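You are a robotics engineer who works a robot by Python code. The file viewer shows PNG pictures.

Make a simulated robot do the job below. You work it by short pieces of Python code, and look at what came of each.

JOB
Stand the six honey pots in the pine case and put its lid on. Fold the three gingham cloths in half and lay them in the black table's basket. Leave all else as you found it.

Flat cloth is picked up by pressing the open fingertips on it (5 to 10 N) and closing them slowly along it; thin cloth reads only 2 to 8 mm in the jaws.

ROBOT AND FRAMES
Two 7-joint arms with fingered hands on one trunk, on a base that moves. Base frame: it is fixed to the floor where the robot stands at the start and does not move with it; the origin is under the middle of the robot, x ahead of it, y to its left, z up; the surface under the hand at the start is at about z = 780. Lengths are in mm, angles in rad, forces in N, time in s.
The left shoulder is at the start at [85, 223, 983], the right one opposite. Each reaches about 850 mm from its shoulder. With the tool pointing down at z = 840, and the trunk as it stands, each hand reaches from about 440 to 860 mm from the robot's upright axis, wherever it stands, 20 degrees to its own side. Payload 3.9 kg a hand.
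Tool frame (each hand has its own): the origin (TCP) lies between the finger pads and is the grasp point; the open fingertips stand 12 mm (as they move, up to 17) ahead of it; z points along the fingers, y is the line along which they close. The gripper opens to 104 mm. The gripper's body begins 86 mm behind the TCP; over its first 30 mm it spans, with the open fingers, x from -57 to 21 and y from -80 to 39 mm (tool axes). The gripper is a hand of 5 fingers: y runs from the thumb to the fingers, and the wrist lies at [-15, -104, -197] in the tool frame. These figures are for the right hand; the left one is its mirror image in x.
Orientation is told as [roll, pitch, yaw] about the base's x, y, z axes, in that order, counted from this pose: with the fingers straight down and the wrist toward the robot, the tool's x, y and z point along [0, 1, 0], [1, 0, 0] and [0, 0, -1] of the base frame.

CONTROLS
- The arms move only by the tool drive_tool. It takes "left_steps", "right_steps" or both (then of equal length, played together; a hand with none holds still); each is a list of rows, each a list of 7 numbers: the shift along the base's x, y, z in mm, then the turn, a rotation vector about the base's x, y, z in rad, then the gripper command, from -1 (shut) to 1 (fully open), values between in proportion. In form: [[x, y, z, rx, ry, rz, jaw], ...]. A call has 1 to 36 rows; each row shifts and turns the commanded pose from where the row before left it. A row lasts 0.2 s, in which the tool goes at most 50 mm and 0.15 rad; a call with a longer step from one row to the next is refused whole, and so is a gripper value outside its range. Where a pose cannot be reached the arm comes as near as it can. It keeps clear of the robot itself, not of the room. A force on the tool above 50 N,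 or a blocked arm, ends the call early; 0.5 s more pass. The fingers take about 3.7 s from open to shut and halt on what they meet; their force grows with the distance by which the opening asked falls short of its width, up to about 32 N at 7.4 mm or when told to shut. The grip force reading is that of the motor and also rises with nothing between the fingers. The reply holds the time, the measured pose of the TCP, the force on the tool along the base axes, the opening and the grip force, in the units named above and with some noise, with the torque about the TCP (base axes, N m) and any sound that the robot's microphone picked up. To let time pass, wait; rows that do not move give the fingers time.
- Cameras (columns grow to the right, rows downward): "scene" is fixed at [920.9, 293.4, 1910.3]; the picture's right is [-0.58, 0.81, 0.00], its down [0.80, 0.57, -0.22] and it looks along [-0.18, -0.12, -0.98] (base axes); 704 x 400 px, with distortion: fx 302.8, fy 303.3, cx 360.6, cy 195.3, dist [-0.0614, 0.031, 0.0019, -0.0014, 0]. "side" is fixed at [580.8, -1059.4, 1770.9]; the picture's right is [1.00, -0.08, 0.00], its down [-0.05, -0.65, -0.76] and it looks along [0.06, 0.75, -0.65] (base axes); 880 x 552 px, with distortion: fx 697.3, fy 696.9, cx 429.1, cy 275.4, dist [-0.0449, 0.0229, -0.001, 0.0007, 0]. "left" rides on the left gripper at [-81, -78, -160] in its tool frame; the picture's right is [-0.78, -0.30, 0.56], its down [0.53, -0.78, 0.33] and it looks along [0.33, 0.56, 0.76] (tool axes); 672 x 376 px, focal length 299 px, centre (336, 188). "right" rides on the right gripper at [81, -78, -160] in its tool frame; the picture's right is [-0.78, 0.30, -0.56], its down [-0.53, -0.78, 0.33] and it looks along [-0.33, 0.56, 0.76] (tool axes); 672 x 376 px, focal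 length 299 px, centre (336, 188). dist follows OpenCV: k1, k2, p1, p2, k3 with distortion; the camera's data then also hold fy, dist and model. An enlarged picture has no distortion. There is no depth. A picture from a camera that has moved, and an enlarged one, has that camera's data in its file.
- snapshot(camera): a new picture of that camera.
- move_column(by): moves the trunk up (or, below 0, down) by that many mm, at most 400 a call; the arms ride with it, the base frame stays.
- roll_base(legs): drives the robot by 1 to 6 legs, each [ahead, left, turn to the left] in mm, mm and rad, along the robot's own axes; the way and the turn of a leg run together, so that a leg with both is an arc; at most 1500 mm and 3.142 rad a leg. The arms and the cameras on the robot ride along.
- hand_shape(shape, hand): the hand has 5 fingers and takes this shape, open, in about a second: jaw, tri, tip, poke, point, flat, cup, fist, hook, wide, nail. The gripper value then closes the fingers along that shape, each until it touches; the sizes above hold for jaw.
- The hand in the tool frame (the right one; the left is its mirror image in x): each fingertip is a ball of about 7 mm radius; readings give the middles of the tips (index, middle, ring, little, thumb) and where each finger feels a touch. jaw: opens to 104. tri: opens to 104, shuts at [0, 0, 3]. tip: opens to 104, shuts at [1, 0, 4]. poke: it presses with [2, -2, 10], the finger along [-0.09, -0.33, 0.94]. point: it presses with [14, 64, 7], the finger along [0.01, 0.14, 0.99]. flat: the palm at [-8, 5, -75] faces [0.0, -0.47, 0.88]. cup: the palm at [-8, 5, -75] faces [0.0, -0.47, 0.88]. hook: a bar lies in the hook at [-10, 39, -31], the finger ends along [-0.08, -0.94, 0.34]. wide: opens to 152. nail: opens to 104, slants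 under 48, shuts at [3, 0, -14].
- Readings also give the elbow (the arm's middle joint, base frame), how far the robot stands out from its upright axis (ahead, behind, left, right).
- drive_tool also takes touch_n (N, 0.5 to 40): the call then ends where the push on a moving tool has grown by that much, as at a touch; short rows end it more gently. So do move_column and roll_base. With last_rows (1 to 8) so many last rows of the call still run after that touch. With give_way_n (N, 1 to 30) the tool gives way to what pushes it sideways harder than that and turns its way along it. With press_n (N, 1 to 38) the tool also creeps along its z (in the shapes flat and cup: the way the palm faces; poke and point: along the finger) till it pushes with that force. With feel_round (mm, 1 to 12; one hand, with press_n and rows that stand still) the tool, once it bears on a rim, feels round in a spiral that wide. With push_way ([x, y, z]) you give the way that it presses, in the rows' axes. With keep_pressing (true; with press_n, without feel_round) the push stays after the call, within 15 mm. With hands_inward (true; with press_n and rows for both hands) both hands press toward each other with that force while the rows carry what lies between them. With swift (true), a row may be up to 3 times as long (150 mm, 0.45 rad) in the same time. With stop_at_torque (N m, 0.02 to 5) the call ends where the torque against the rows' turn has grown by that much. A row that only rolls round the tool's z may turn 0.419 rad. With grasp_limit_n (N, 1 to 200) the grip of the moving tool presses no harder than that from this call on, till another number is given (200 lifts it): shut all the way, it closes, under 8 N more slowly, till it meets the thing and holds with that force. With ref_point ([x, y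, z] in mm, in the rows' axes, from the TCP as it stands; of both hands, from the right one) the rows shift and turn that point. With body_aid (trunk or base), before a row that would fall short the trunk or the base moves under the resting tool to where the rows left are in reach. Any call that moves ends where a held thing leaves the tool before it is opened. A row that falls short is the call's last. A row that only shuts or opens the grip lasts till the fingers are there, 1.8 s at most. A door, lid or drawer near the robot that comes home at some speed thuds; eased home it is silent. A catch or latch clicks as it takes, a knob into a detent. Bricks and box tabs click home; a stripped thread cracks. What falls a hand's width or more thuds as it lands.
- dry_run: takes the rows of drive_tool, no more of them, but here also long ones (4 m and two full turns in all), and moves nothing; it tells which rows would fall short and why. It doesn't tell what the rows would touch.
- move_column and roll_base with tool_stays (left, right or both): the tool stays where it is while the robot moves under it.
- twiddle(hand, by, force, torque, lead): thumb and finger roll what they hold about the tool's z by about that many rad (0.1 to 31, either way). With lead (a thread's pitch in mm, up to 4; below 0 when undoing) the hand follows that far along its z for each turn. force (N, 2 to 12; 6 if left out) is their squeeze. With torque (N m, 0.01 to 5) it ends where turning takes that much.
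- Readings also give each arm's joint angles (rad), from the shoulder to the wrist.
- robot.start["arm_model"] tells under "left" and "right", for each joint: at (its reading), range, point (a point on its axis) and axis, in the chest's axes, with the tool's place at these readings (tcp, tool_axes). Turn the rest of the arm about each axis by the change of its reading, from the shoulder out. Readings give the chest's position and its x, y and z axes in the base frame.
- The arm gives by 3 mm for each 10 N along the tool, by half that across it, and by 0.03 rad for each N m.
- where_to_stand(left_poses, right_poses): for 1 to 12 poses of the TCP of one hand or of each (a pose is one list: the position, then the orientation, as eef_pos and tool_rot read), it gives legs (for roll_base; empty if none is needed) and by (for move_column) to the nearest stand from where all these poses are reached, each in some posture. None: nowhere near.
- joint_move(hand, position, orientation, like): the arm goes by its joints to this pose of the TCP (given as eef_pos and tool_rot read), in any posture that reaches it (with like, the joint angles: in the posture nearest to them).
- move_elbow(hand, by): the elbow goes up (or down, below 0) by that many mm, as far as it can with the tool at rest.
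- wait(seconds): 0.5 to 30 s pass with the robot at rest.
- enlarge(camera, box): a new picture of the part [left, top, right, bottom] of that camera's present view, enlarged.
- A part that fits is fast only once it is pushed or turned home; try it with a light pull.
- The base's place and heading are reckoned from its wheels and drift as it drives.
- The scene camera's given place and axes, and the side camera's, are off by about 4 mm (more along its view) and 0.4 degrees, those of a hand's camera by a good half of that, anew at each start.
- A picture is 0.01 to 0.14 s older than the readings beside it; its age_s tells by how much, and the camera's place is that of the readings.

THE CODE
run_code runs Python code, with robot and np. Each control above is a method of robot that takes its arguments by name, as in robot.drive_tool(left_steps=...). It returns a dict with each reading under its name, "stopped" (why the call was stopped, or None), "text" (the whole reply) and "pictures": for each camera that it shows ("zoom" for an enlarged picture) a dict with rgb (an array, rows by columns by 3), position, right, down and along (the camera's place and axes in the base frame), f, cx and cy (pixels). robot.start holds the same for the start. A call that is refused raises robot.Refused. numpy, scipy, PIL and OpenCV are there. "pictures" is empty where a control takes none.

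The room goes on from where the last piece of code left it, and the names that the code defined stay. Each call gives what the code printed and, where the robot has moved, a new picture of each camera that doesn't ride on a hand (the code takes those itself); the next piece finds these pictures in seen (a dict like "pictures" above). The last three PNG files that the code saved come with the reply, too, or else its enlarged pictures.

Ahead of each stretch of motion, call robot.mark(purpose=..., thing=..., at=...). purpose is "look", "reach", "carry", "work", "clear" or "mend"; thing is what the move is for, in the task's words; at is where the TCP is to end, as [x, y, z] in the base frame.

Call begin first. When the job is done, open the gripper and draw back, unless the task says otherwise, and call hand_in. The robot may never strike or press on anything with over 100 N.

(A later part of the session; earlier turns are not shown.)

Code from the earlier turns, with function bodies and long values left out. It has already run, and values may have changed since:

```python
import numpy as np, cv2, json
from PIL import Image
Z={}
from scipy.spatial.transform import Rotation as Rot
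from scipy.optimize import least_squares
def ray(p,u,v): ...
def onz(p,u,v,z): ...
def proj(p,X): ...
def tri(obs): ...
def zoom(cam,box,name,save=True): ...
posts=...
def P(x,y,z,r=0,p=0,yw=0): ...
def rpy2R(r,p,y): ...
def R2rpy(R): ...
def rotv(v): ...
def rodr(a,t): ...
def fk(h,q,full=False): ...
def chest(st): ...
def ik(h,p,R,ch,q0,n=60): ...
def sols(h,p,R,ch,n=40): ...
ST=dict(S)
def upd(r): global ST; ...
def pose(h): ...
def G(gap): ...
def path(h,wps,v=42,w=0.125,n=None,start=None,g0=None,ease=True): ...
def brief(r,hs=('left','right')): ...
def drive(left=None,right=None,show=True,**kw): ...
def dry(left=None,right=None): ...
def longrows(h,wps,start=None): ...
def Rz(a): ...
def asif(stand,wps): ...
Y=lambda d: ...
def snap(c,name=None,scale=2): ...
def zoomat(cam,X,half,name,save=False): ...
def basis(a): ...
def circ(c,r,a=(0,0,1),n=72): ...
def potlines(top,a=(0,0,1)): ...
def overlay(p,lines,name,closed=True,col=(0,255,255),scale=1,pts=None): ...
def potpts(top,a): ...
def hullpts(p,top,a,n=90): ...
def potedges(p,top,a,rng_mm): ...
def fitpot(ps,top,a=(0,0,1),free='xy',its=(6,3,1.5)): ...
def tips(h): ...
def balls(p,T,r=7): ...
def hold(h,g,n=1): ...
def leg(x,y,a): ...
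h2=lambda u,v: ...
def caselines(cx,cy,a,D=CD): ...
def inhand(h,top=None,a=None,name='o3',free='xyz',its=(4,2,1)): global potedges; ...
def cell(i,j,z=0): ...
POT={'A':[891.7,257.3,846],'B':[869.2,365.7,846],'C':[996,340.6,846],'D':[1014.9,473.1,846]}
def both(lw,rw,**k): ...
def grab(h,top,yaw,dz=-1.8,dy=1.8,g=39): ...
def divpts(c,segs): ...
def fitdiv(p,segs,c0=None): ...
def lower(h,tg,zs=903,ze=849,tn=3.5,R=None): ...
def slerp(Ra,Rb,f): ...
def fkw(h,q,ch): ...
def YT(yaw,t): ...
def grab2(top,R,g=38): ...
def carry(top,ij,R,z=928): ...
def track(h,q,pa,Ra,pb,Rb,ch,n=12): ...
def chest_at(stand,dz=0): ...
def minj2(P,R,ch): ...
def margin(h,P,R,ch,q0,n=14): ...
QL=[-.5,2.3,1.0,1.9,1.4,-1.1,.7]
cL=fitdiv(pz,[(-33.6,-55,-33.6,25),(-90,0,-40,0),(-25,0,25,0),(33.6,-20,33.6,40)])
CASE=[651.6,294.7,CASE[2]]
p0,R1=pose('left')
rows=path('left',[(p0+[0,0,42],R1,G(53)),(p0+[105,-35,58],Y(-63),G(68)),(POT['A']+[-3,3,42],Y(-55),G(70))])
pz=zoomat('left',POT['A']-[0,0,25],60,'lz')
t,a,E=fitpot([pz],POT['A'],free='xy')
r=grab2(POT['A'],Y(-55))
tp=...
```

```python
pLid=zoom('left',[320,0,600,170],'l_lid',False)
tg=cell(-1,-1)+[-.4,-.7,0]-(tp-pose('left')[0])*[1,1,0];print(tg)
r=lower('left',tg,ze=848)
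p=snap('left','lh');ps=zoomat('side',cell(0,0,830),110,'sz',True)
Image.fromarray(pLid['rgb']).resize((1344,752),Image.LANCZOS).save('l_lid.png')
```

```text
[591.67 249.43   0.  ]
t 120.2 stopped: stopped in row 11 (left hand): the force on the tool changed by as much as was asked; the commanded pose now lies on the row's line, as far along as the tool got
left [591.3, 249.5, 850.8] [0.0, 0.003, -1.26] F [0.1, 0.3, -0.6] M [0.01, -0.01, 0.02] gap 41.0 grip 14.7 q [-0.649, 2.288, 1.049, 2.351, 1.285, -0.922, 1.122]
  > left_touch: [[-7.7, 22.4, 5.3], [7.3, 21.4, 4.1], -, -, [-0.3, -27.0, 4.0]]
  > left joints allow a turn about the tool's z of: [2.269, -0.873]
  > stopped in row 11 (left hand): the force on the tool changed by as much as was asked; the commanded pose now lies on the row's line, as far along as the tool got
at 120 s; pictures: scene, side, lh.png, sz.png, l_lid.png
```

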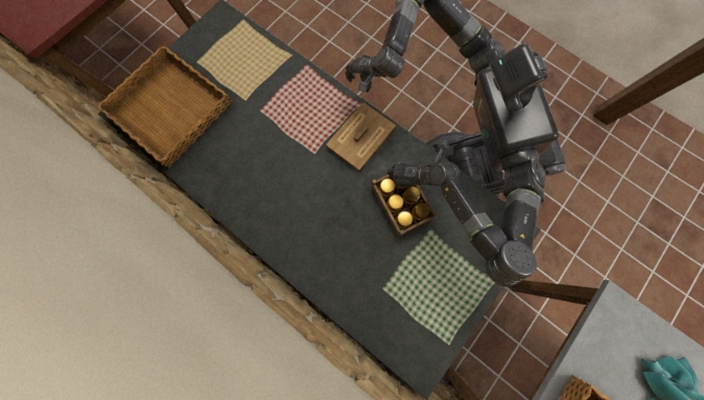

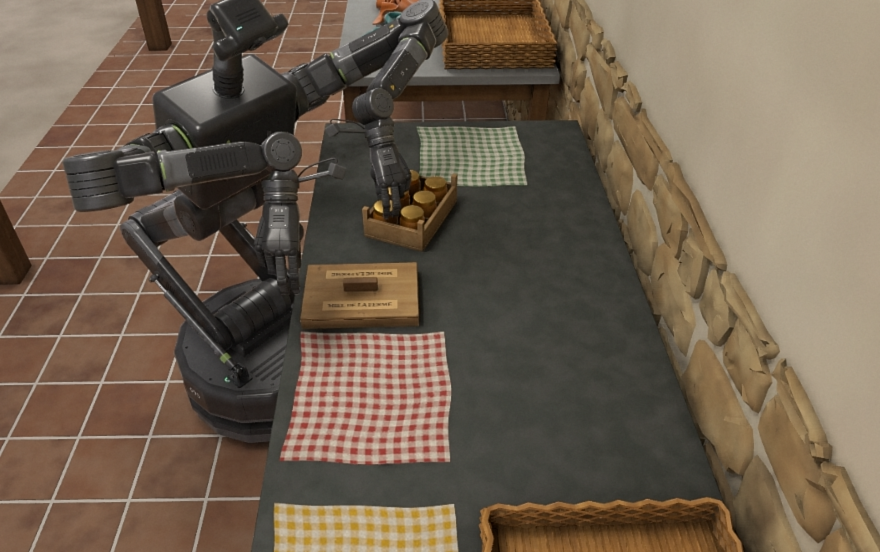

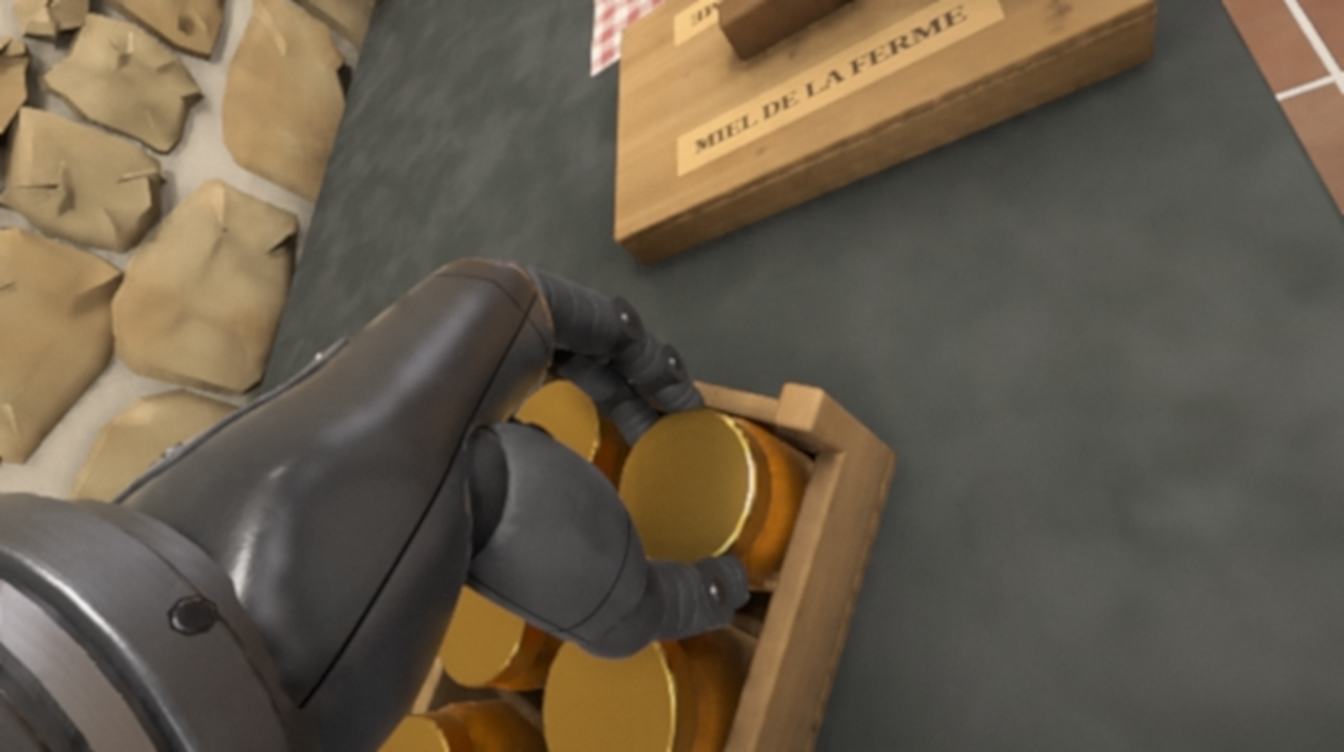

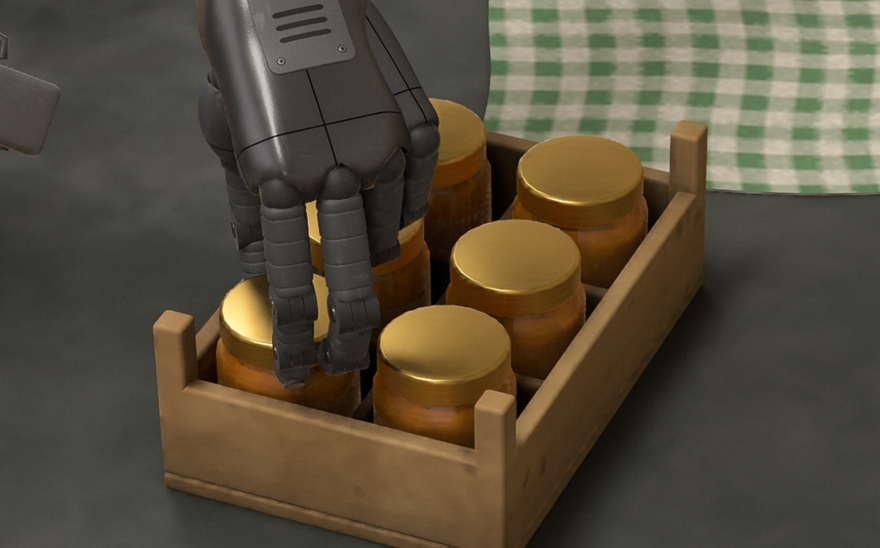

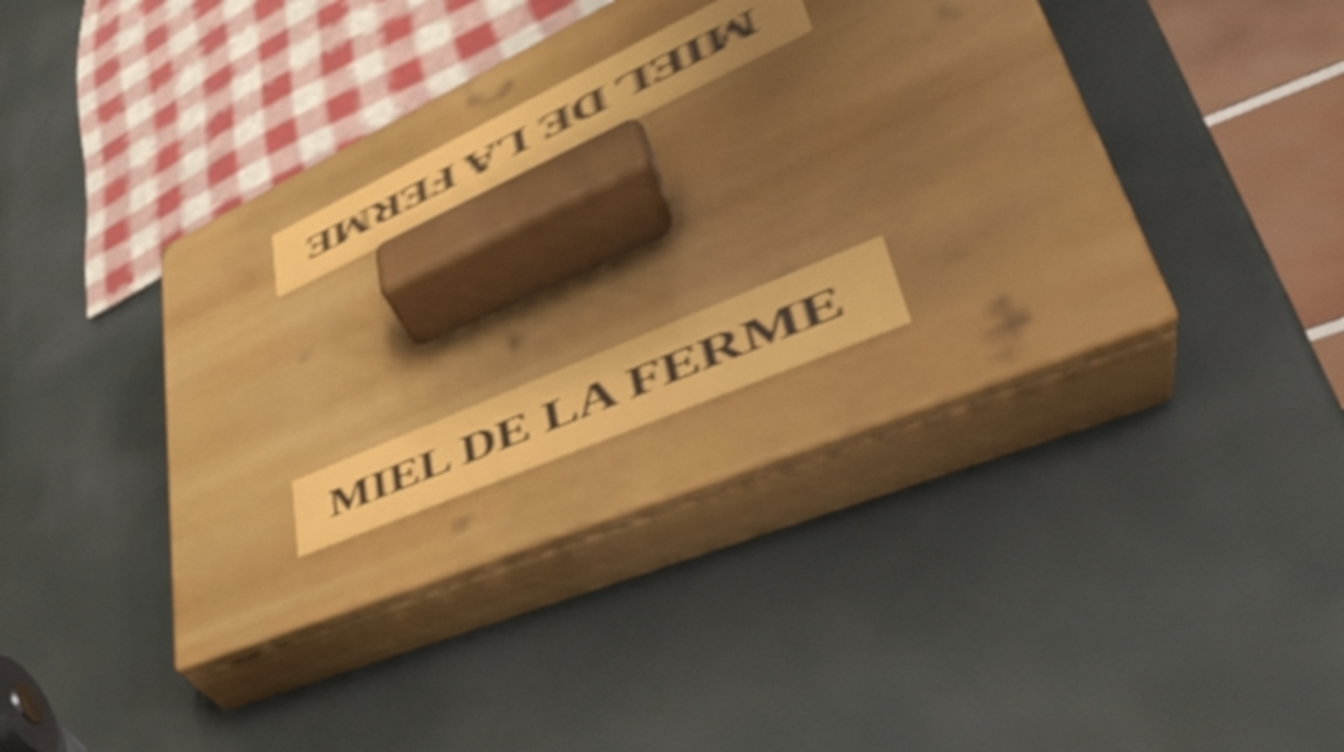

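```python
C4=[onz(pLid,*h2(*q),811.5) for q in[(176,668),(1177,313),(165,245)]];print(C4)
print('labels',[onz(pLid,*h2(*q),811.5) for q in[(292,481),(298,556),(911,321),(883,236),(272,234),(277,295)]])
LD=dict(a=117,b=82,z=811.5,h=30,hl=35,hw=8,hh=22)
def lidlines(c,a,R=None,D=LD):
    R=Rz(a) if R is None else R;c=np.array(c,float)
    rect=lambda x,y,z:np.array([[x,y,z],[-x,y,z],[-x,-y,z],[x,-y,z]])@R.T+c
    return [rect(D['a'],D['b'],0),rect(D['a'],D['b'],-D['h']),rect(D['hl'],D['hw'],0),rect(D['hl'],D['hw'],D['hh'])]
cl=(C4[1]+C4[2])/2;al=np.arctan2(*(C4[0]-C4[1])[[1,0]]);print(cl,np.degrees(al))
overlay(pLid,lidlines(cl,al),'o1',scale=2)
p0,R1=pose('left')
robot.mark(purpose='clear',thing='honey pot in the pine case',at=[915,380,925])
drive(left=hold('left',G(53)),show=False)
robot.mark(purpose='reach',thing='lid of the pine case',at=[cl[0],cl[1],826])
Lr,Rr_=both([(p0+[0,0,45],R1,G(53)),(p0+[130,60,72],Y(-60)),([915,380,925],Y(-42),G(50))],[([470,-30,925],Y(-93)),([cl[0],cl[1],872],Y(np.degrees(al)-90),G(42))])
dry(Lr,Rr_);r=drive(Lr,Rr_)
p=snap('right','rh');overlay(p,lidlines(cl,al),'o2',scale=2);ps=zoomat('side',cell(0,0,830),110,'sz',True)
```

```text
[array([649.9 ,  97.38, 811.5 ]), array([419.26, 106.  , 811.5 ]), array([642.18, -65.52, 811.5 ])]
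labels [array([607.79,  51.63, 811.5 ]), array([608.82,  77.23, 811.5 ]), array([459.63,  82.9 , 811.5 ]), array([458.5 ,  57.58, 811.5 ]), array([604.04, -44.18, 811.5 ]), array([605.02, -18.7 , 811.5 ])]
[530.72  20.24 811.5 ] -2.1426894471687805
every row is in reach
t 125.4 stopped: None
left [915.0, 380.0, 924.8] [0.002, -0.002, -0.728] F [-0.4, 0.1, -0.1] M [-0.02, -0.04, 0.02] gap 50.5 grip 0.0 q [-0.52, 1.946, 0.944, 1.595, 1.592, -1.086, 0.41]
right [532.6, 19.5, 870.5] [0.0, -0.003, -1.611] F [-0.2, -0.1, 0.6] M [0.07, -0.02, 0.02] gap 41.8 grip 0.1 q [2.264, 0.309, -1.878, 1.705, -1.721, 1.724, -0.99]
  > left joints allow a turn about the tool's z of: [1.745, -2.094]
  > right joints allow a turn about the tool's z of: [4.538, -1.745]
at 125 s; pictures: scene, side, rh.png, o2.png, sz.png
```

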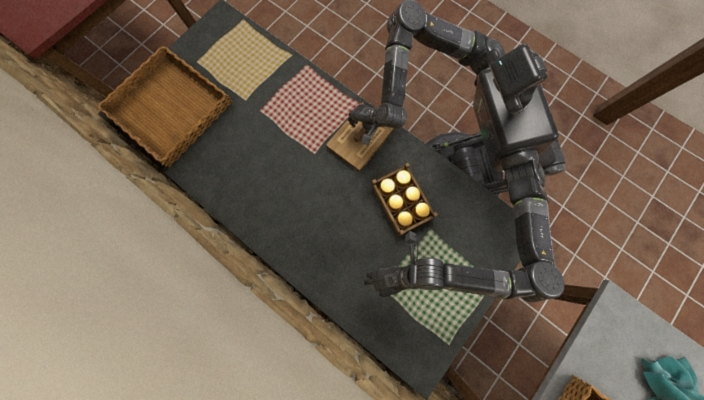

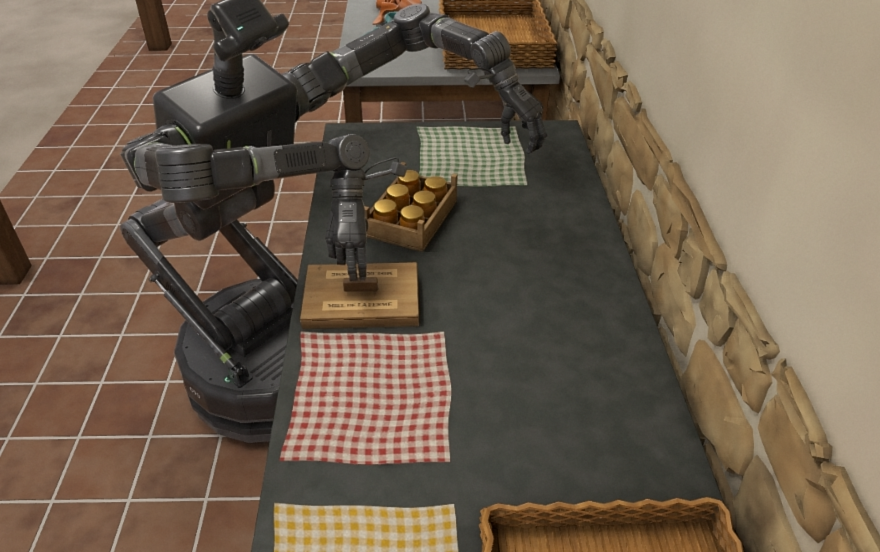

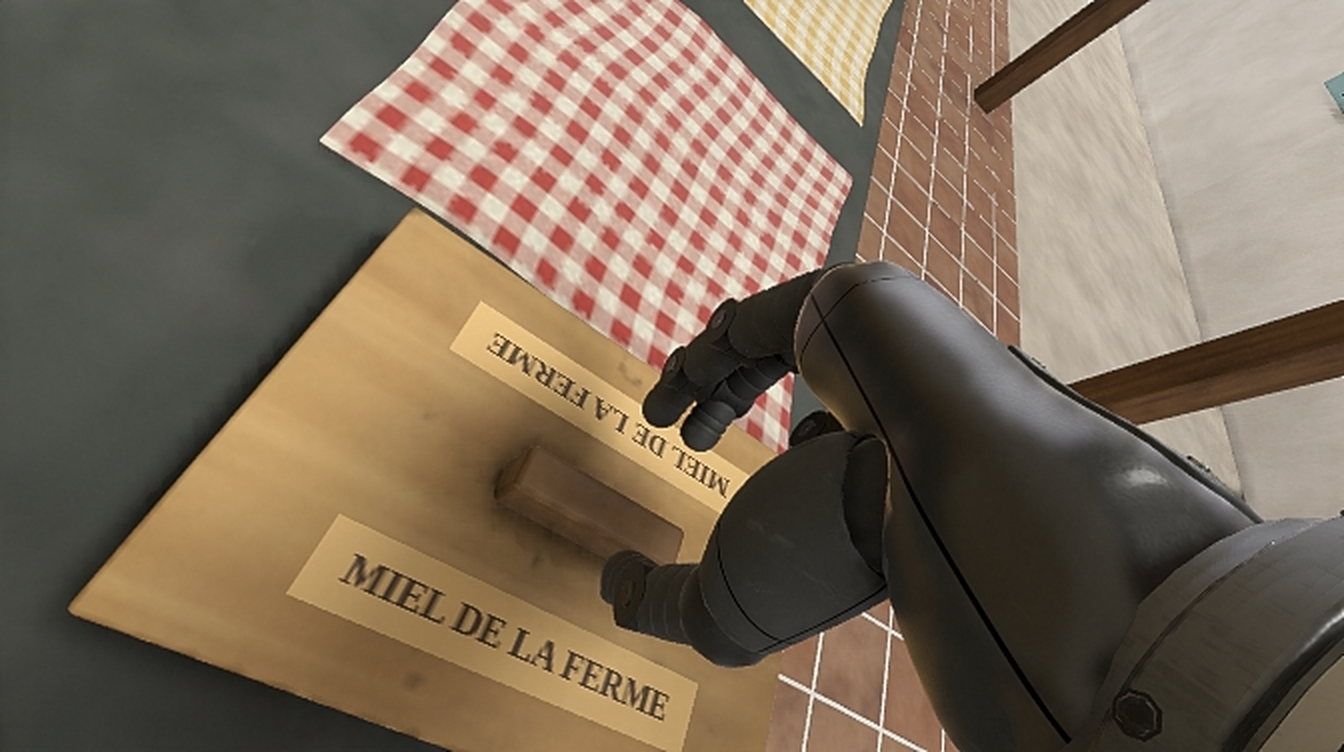

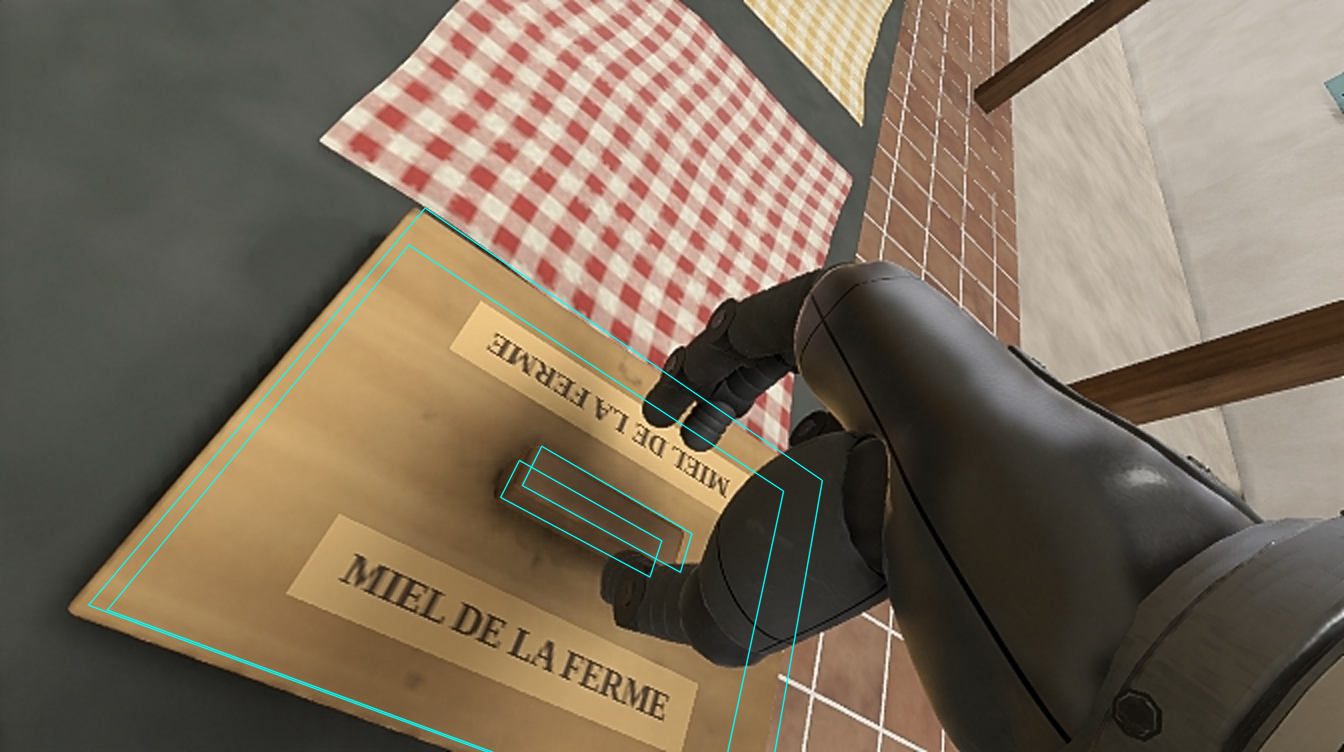

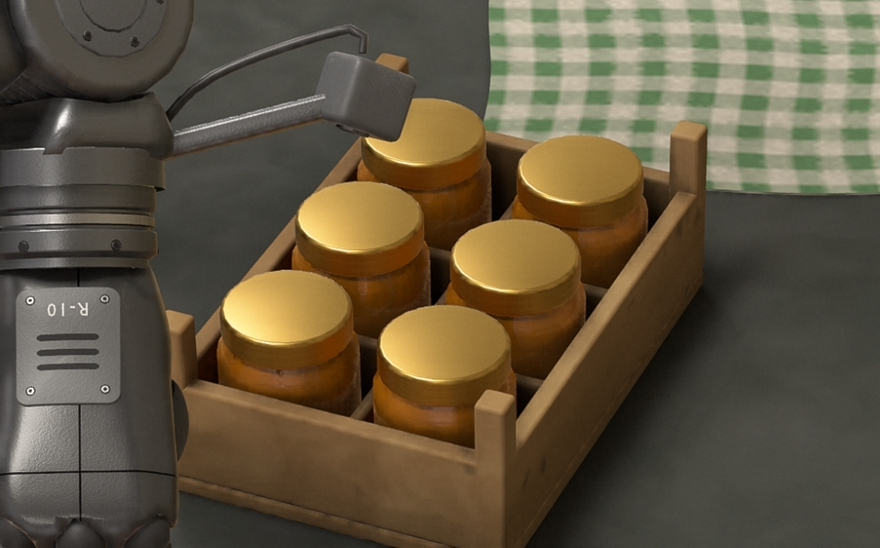

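```python
rh=Z['rh']
LBL=np.array([[74.7,60.7],[74.7,35.2],[-74.7,35.2],[74.7,-35.2],[74.7,-60.7]])
def lidfit(p,px,z,M=LBL):
    X=np.array([onz(p,*h2(*q),z) for q in px])[:,:2];mc,xc=M.mean(0),X.mean(0);H=(M-mc).T@(X-xc);a=np.arctan2(H[0,1]-H[1,0],H[0,0]+H[1,1])
    c=xc-Rz(a)[:2,:2]@mc;s=np.sqrt(((X-xc)**2).sum()/((M-mc)**2).sum());return c,a,s,np.abs(M@Rz(a)[:2,:2].T+c-X).max()
px=[(286,592),(339,514),(698,684),(449,348),(481,301)]
for z in(810,811.5,813): print(z,lidfit(rh,px,z),onz(rh,*h2(68,608),z),onz(rh,*h2(416,208),z))
c,a,s,e=lidfit(rh,px,812);pz=zoomat('right',[*c,825],60,'rz');overlay(pz,lidlines([*c,812],a),'o1',scale=2)
overlay(Z['s_lid'],lidlines([529.5,12,812],a),'o2');
```

```text
810 (array([534.52,  21.42]), np.float64(-0.03683090959873065), np.float64(1.0104489891876247), np.float64(1.3640912074888547)) [654.05  99.79 810.  ] [647.2 -64.6 810. ]
811.5 (array([534.78,  21.89]), np.float64(-0.03683090959873057), np.float64(1.003562694395342), np.float64(0.5478750941032899)) [653.79  99.76 811.5 ] [647.   -63.51 811.5 ]
813 (array([535.03,  22.35]), np.float64(-0.0368309095987309), np.float64(0.996676399603059), np.float64(0.32425755328282335)) [653.54  99.74 813.  ] [646.79 -62.42 813.  ]
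at 125 s; pictures: o1.png, o2.png
```

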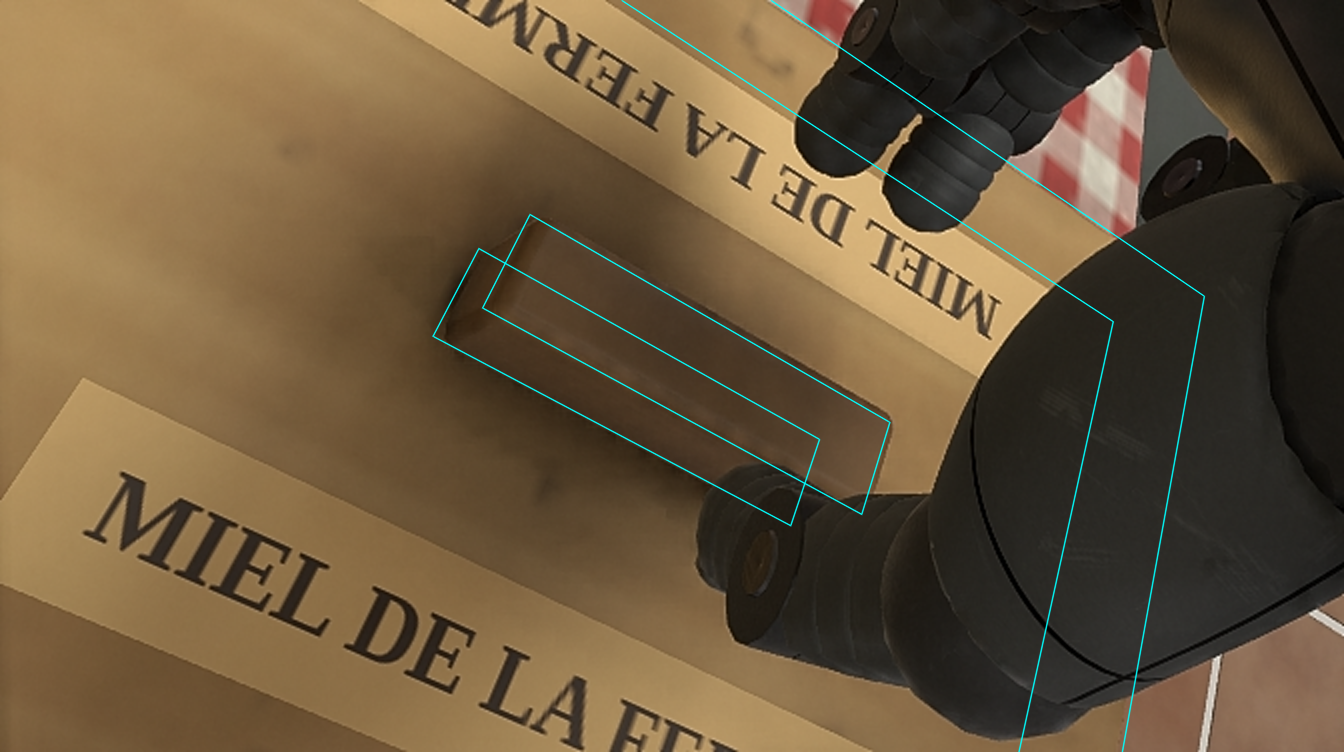

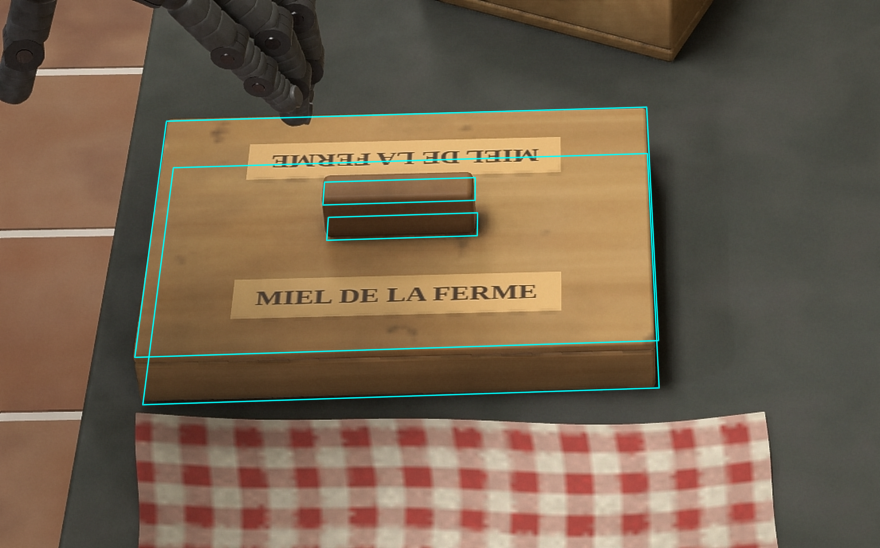

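```python
LD.update(z=812,h=28.5,hl=34,hh=24)
cl=np.array([534.9,22.1,812]);al=-0.0368;Rl=Y(np.degrees(al)-90)
QR=ST['right_joint angles']
print(margin('right',[654,298,888],Y(-27.1),chest(ST),QR),margin('right',[654,298,935],Y(-27.1),chest(ST),QR))
tg=cl+[0,0,17]+1.2*Rl[:,1]
dry(right=longrows('right',[(tg,Rl),(tg+[0,0,90],Rl),(np.array([654,298,935]),Y(-27.1)),(np.array([654,298,885]),Y(-27.1))]))
```

```text
(0.24, array([ 2.18, -0.16, -1.57,  1.58, -1.87,  1.44, -1.65])) (0.25, array([ 2.32, -0.16, -1.57,  1.52, -1.73,  1.41, -1.7 ]))
every row is in reach
at 125 s; pictures: scene, side
```

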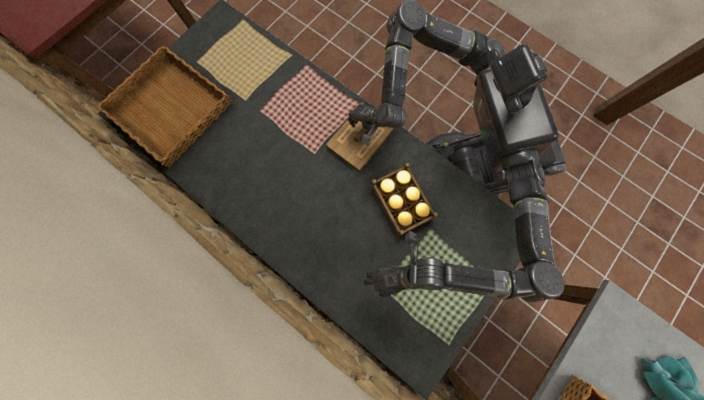

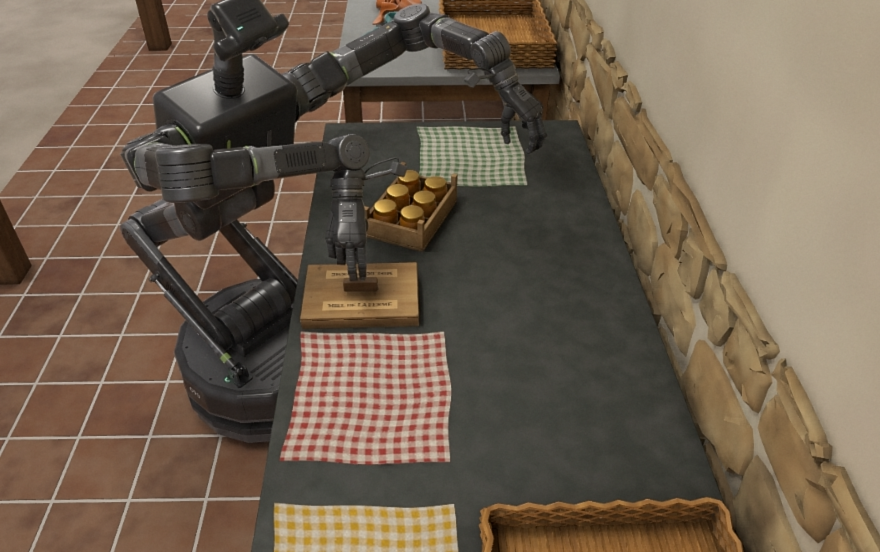

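```python
r=drive(right=path('right',[(tg+[0,0,20],Rl,G(38)),(tg,None,G(34))],v=25)+hold('right',G(3),2),grasp_limit_n=28);print(r['right_fingertips'])
if r['right_grip_force']>10 and r['right_finger_gap']>5:
    p0,Rg=pose('right');LT=Rg.T@(cl-p0);RC=Y(np.degrees(CASE[2])-90)
    tgL=np.array([654,298,0])-(RC@LT)*[1,1,0]
    robot.mark(purpose='carry',thing='lid onto the pine case',at=[*tgL[:2],887])
    rows=path('right',[(p0+[2,4,45],None),(p0+[45,95,105],slerp(Rg,RC,.45)),(tgL+[-8,-18,935],RC),(tgL+[0,0,922],RC)],v=36,w=.10);dry(right=rows)
    r=drive(right=rows);print(r['right_fingertips'])
    p=snap('right','rh');ps=zoomat('side',cell(0,0,850),105,'sz',True);pc=zoomat('scene',cell(0,0,850),150,'cz',True)
```

```text
t 128.3 stopped: None
right [534.9, 21.0, 829.1] [0.004, 0.003, -1.602] F [0.3, 0.2, 0.9] M [0.01, 0.02, -0.02] gap 9.5 grip 28.0 q [2.206, 0.295, -1.932, 1.721, -1.766, 1.658, -0.935]
  > left_mean force: [-0.19, 0.01, -0.45]
  > right_mean force: [0.03, -0.18, 0.64]
  > right_touch: [[9.9, 6.6, 3.4], [-4.6, 8.0, 2.8], -, -, [1.4, -11.2, 3.0]]
  > right joints allow a turn about the tool's z of: [4.363, -1.745]
[[9.1, 11.5, 4.1], [-5.3, 12.3, 3.1], [-24.4, -6.8, -63.1], [-36.4, -7.2, -68.1], [1.0, -15.2, 2.9]]
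every row is in reach
t 132.1 stopped: None
right [654.8, 297.8, 921.0] [-0.002, 0.002, -0.473] F [-0.3, -0.1, -1.0] M [0.03, 0.0, 0.02] gap 9.0 grip 25.2 q [2.307, -0.154, -1.611, 1.555, -1.742, 1.381, -1.662]
  > right_touch: [[9.9, 5.7, 4.0], [-9.6, 7.9, 3.4], -, -, [-0.6, -11.1, 3.6]]
  > right joints allow a turn about the tool's z of: [0.349, -1.047]
[[10.7, 8.9, 3.7], [-10.0, 11.9, 3.9], [-24.8, -4.6, -66.1], [-37.7, -4.6, -69.4], [-1.4, -15.9, 2.0]]
at 132 s; pictures: scene, side, rh.png, sz.png, cz.png
```

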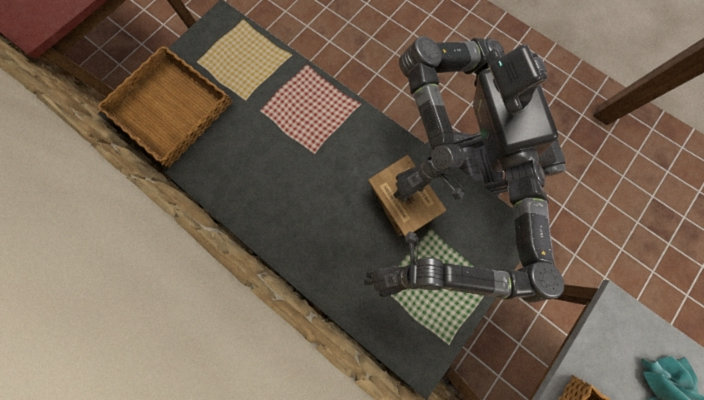

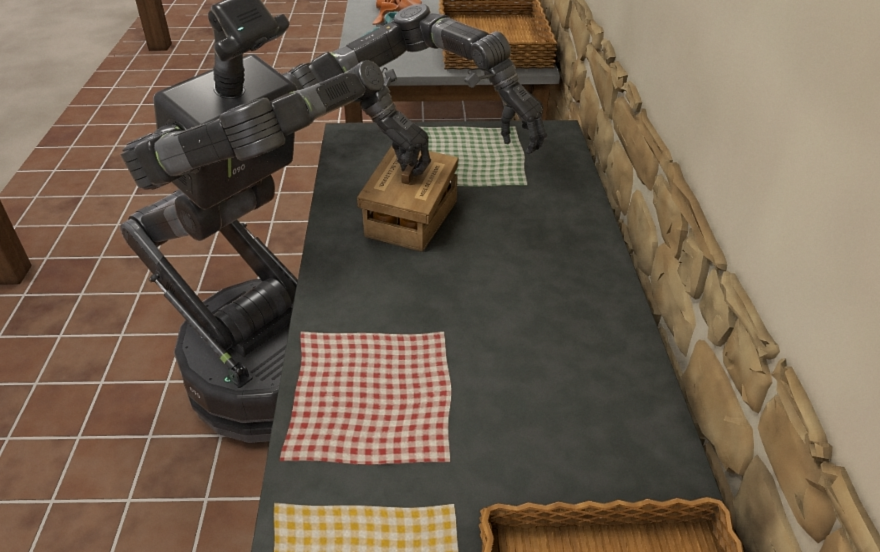

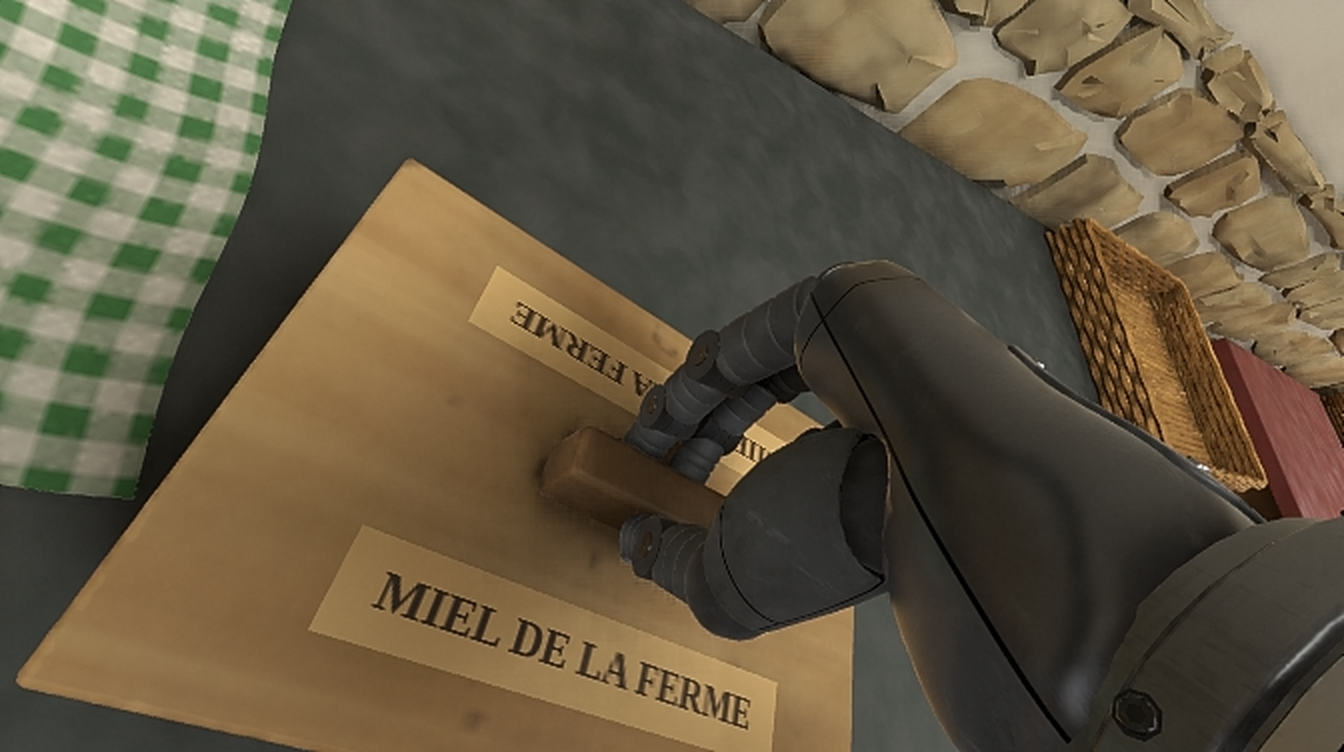

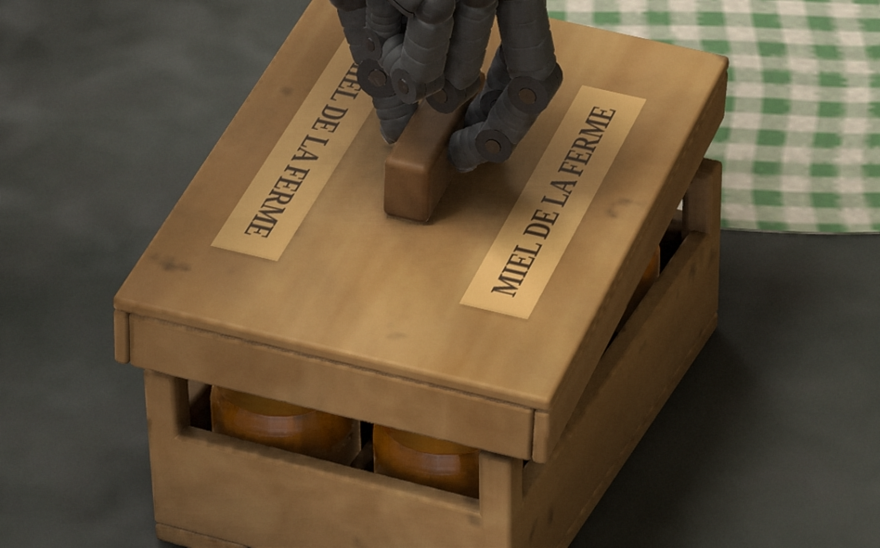

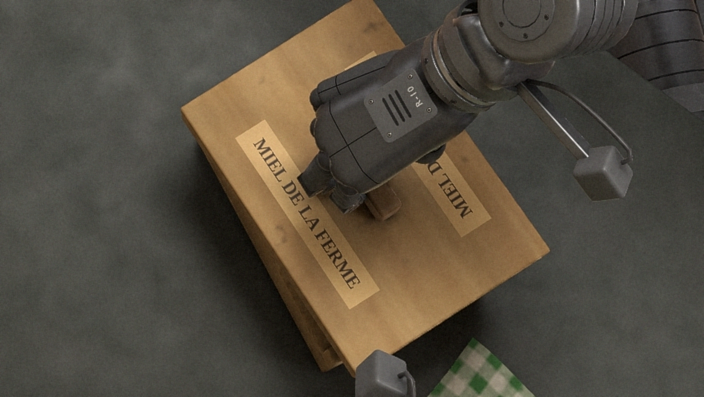

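```python
def lidpnp(obs,c0,R0_):
    def res(x):
        R=rotv(x[3:6]/100)@R0_;return np.concatenate([((proj(p,np.array(M,float)@R.T+c0+x[:3]-off)-np.array(px))*np.linalg.norm(c0-p['position'])/p['f']).ravel() for p,M,px,off in obs])
    so=least_squares(res,np.zeros(6));R=rotv(so.x[3:6]/100)@R0_;c=c0+so.x[:3]
    print('c',c,'rpy deg',np.degrees(Rot.from_matrix(R).as_euler('xyz')),'rms',np.sqrt((so.fun**2).mean()).round(2));return c,R
L_=lambda *a:[[x,y,0] for x,y in a]
oh=(Z['rh'],L_((74.7,60.7),(74.7,35.2),(-74.7,35.2),(74.7,-35.2),(74.7,-60.7)),[h2(*q) for q in[(308,630),(363,525),(777,683),(469,322),(497,266)]],np.zeros(3))
os_=(Z['sz'],L_((-74.7,60.7),(-74.7,35.2),(-74.7,-35.2),(-74.7,-60.7),(74.7,-60.7),(74.7,-35.2)),[(211,246),(278,261),(459,304),(528,319),(646,99),(583,86)],np.zeros(3))
oc=(Z['cz'],L_((-74.7,-35.2),(-74.7,-60.7),(74.7,-60.7),(74.7,-35.2),(74.7,35.2),(74.7,60.7),(-74.7,35.2)),[(265,120),(234,138),(349,309),(379,290),(462,237),(491,219),(374,51)][:6]+[(344,69)],np.zeros(3))
oc=(oc[0],oc[1][:6],oc[2][:6],oc[3])
c0=np.array([654,298,904.]);Ra=Rz(CASE[2])
ch_,Rh_=lidpnp([oh],c0,Ra);cs_,Rs_=lidpnp([os_],c0,Ra);cc_,Rc_=lidpnp([oc],c0,Ra)
overlay(Z['sz'],lidlines(cs_,0,Rs_)+caselines(650.8,290.6,np.radians(62.6))[1:3],'o1');overlay(Z['rh'],lidlines(ch_,0,Rh_),'o2',scale=2)
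overlay(Z['cz'],lidlines(cc_,0,Rc_),'o3');
```

```text
c [651.19 299.74 903.22] rpy deg [ 3.78 -1.63 67.76] rms 0.2
c [649.   289.62 901.52] rpy deg [ 3.33 -1.38 67.66] rms 0.21
c [648.75 291.01 910.05] rpy deg [ 2.15 -3.27 67.25] rms 0.31
at 132 s; pictures: o1.png, o2.png, o3.png
```

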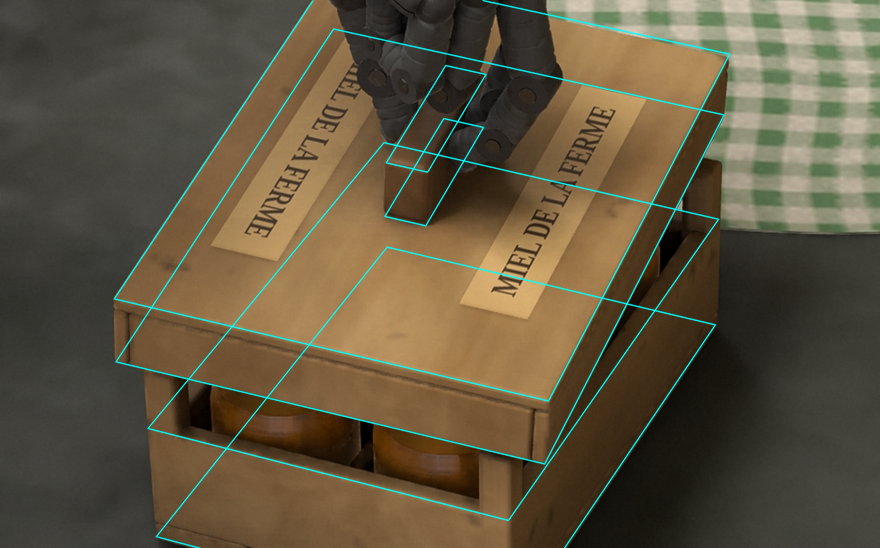

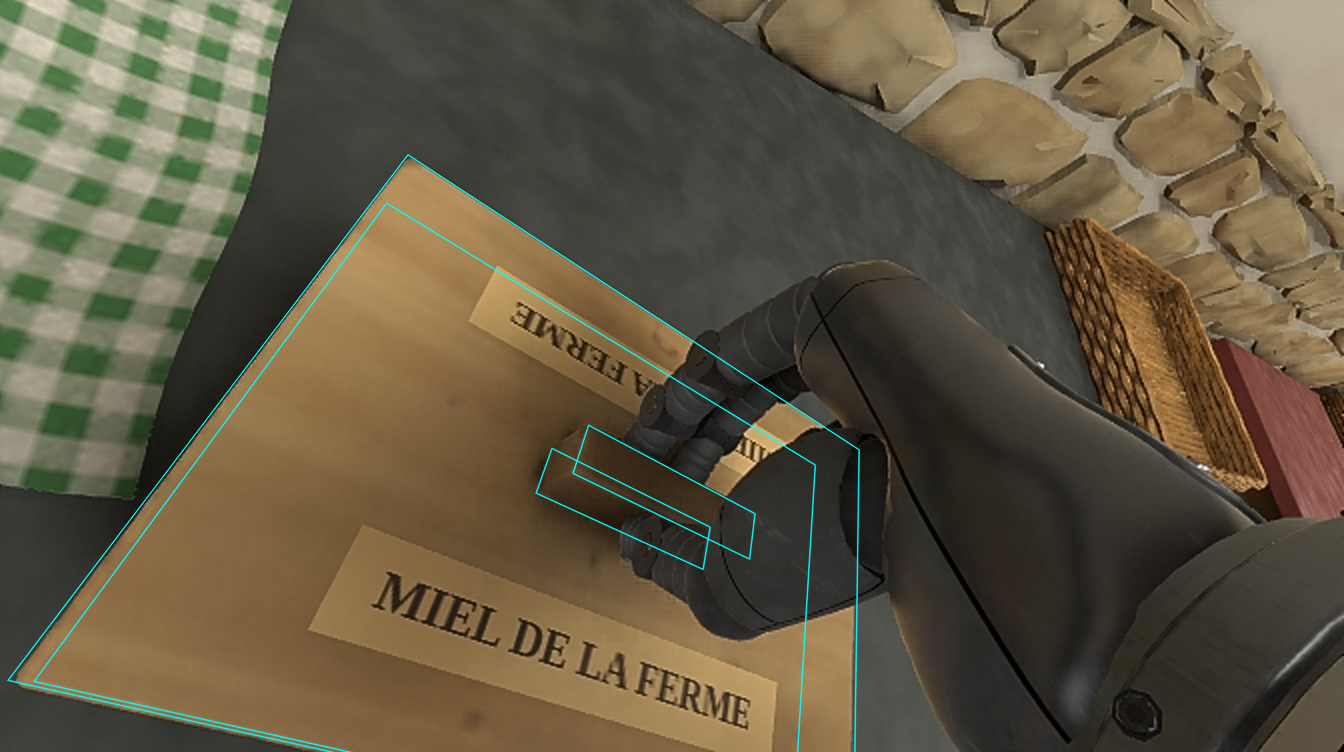

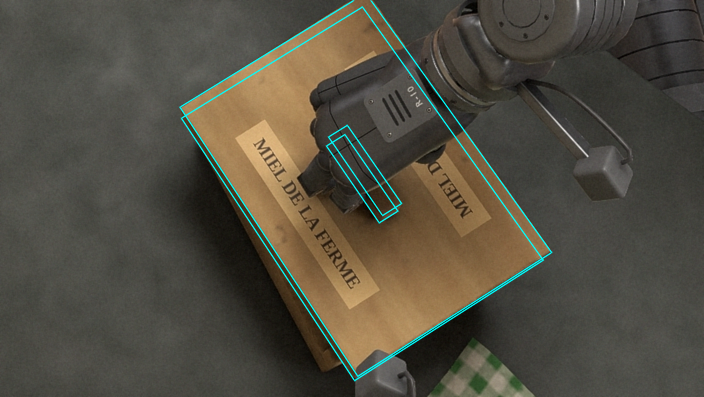

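```python
for nm,p,k,cl_ in(('side',Z['s_case2'],0,cs_),('scene',Z['c_case2'],1,cc_)):
    X=np.array([onz(p,*v[k],862.5) for v in posts.values()]);cen=X.mean(0);d=(X[2]+X[3]-X[0]-X[1])
    o=p['position'];l=o+(cl_-o)*(903.2-o[2])/(cl_[2]-o[2])
    print(nm,'case',cen,np.degrees(np.arctan2(d[1],d[0])).round(2),'lid',l,'case-lid',(cen-l)[:2])
ps=zoom('side',[340,155,490,255],'s_case3',False)
im=ps['rgb'].copy();old=Z['s_case2']['rgb'];im[...,1]=old[...,1];Image.fromarray(im).save('o1.png')
```

```text
side case [651.28 287.17 862.5 ] 62.61 lid [648.87 287.02 903.2 ] case-lid [2.41 0.15]
scene case [648.09 291.   862.5 ] 62.74 lid [646.89 290.99 903.2 ] case-lid [1.21 0.01]
at 132 s; pictures: o1.png
```

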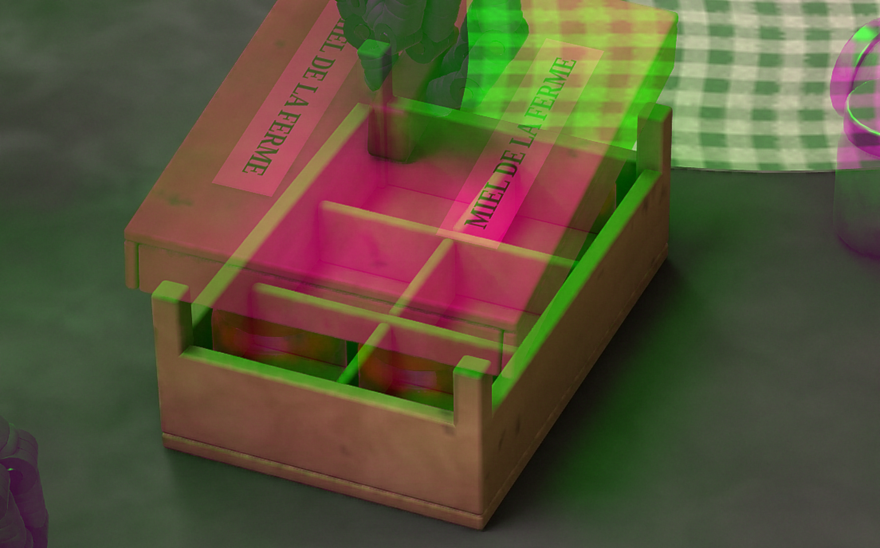

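```python
Rl_now=Rot.from_euler('xyz',[3.6,-1.5,67.65],degrees=True).as_matrix();dR=Rz(np.radians(62.7))@Rl_now.T
p0,Rg=pose('right');cnow=ch_.copy();cnew=cnow+[1.9,.1,-7]
pn=cnew+dR@(p0-cnow);Rn=dR@Rg
r=drive(right=path('right',[(pn,Rn)],v=10,w=.04))
p=snap('right','rh');ps=zoomat('side',cell(0,0,850),105,'sz',False);pc=zoomat('scene',cell(0,0,850),150,'cz',False)
def refine(p,M,c,R,win=5):
    g=cv2.cvtColor(p['rgb'],cv2.COLOR_RGB2GRAY);uv=proj(p,np.array(M,float)@R.T+c).astype(np.float32)
    q=cv2.cornerSubPix(g,uv.reshape(-1,1,2).copy(),(win,win),(-1,-1),(3,40,.01)).reshape(-1,2);print('  moved',np.linalg.norm(q-uv,axis=1).round(1));return q
p1,R1_=pose('right');dRr=R1_@Rg.T
out={}
for nm,pp,M,c,R in(('hand',p,oh[1],ch_,Rh_),('side',ps,os_[1],cs_,Rs_),('scene',pc,oc[1],np.array([646.9,291,903.2]),Rh_)):
    cpred=c+(p1+dRr@(ch_-p0)-ch_);q=refine(pp,M,cpred,dRr@R);out[nm]=lidpnp([(pp,M,q,np.zeros(3))],cpred,dRr@R)
    o=pp['position'];print(nm,o+(out[nm][0]-o)*(out['hand'][0][2]-o[2])/(out[nm][0][2]-o[2]))
overlay(ps,lidlines(out['side'][0],0,out['side'][1]),'o1');
```

```text
t 133.6 stopped: None
right [655.4, 298.2, 914.6] [-0.028, -0.058, -0.558] F [-0.2, -0.4, -1.3] M [0.06, 0.02, 0.03] gap 9.5 grip 28.0 q [2.306, -0.195, -1.627, 1.567, -1.812, 1.447, -1.543]
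  > right_touch: [[5.7, 9.8, 4.1], [-7.1, 5.9, 1.5], -, -, [7.2, -9.4, 3.2]]
  > right joints allow a turn about the tool's z of: [0.175, -1.047]
  moved [0.  3.5 4.2 5.  6.8]
c [652.63 298.58 892.07] rpy deg [-3.84  1.93 62.5 ] rms 1.77
hand [652.63 298.58 892.07]
  moved [0.  0.  0.  0.  5.3 0. ]
c [650.32 294.8  891.19] rpy deg [ 0.32  0.48 63.03] rms 0.4
side [650.25 293.44 892.07]
  moved [0.  0.  4.2 3.6 0.  0. ]
c [648.54 290.26 897.32] rpy deg [ 3.89 -1.33 62.15] rms 0.98
scene [647.13 290.25 892.07]
at 134 s; pictures: scene, side, rh.png, o1.png
```

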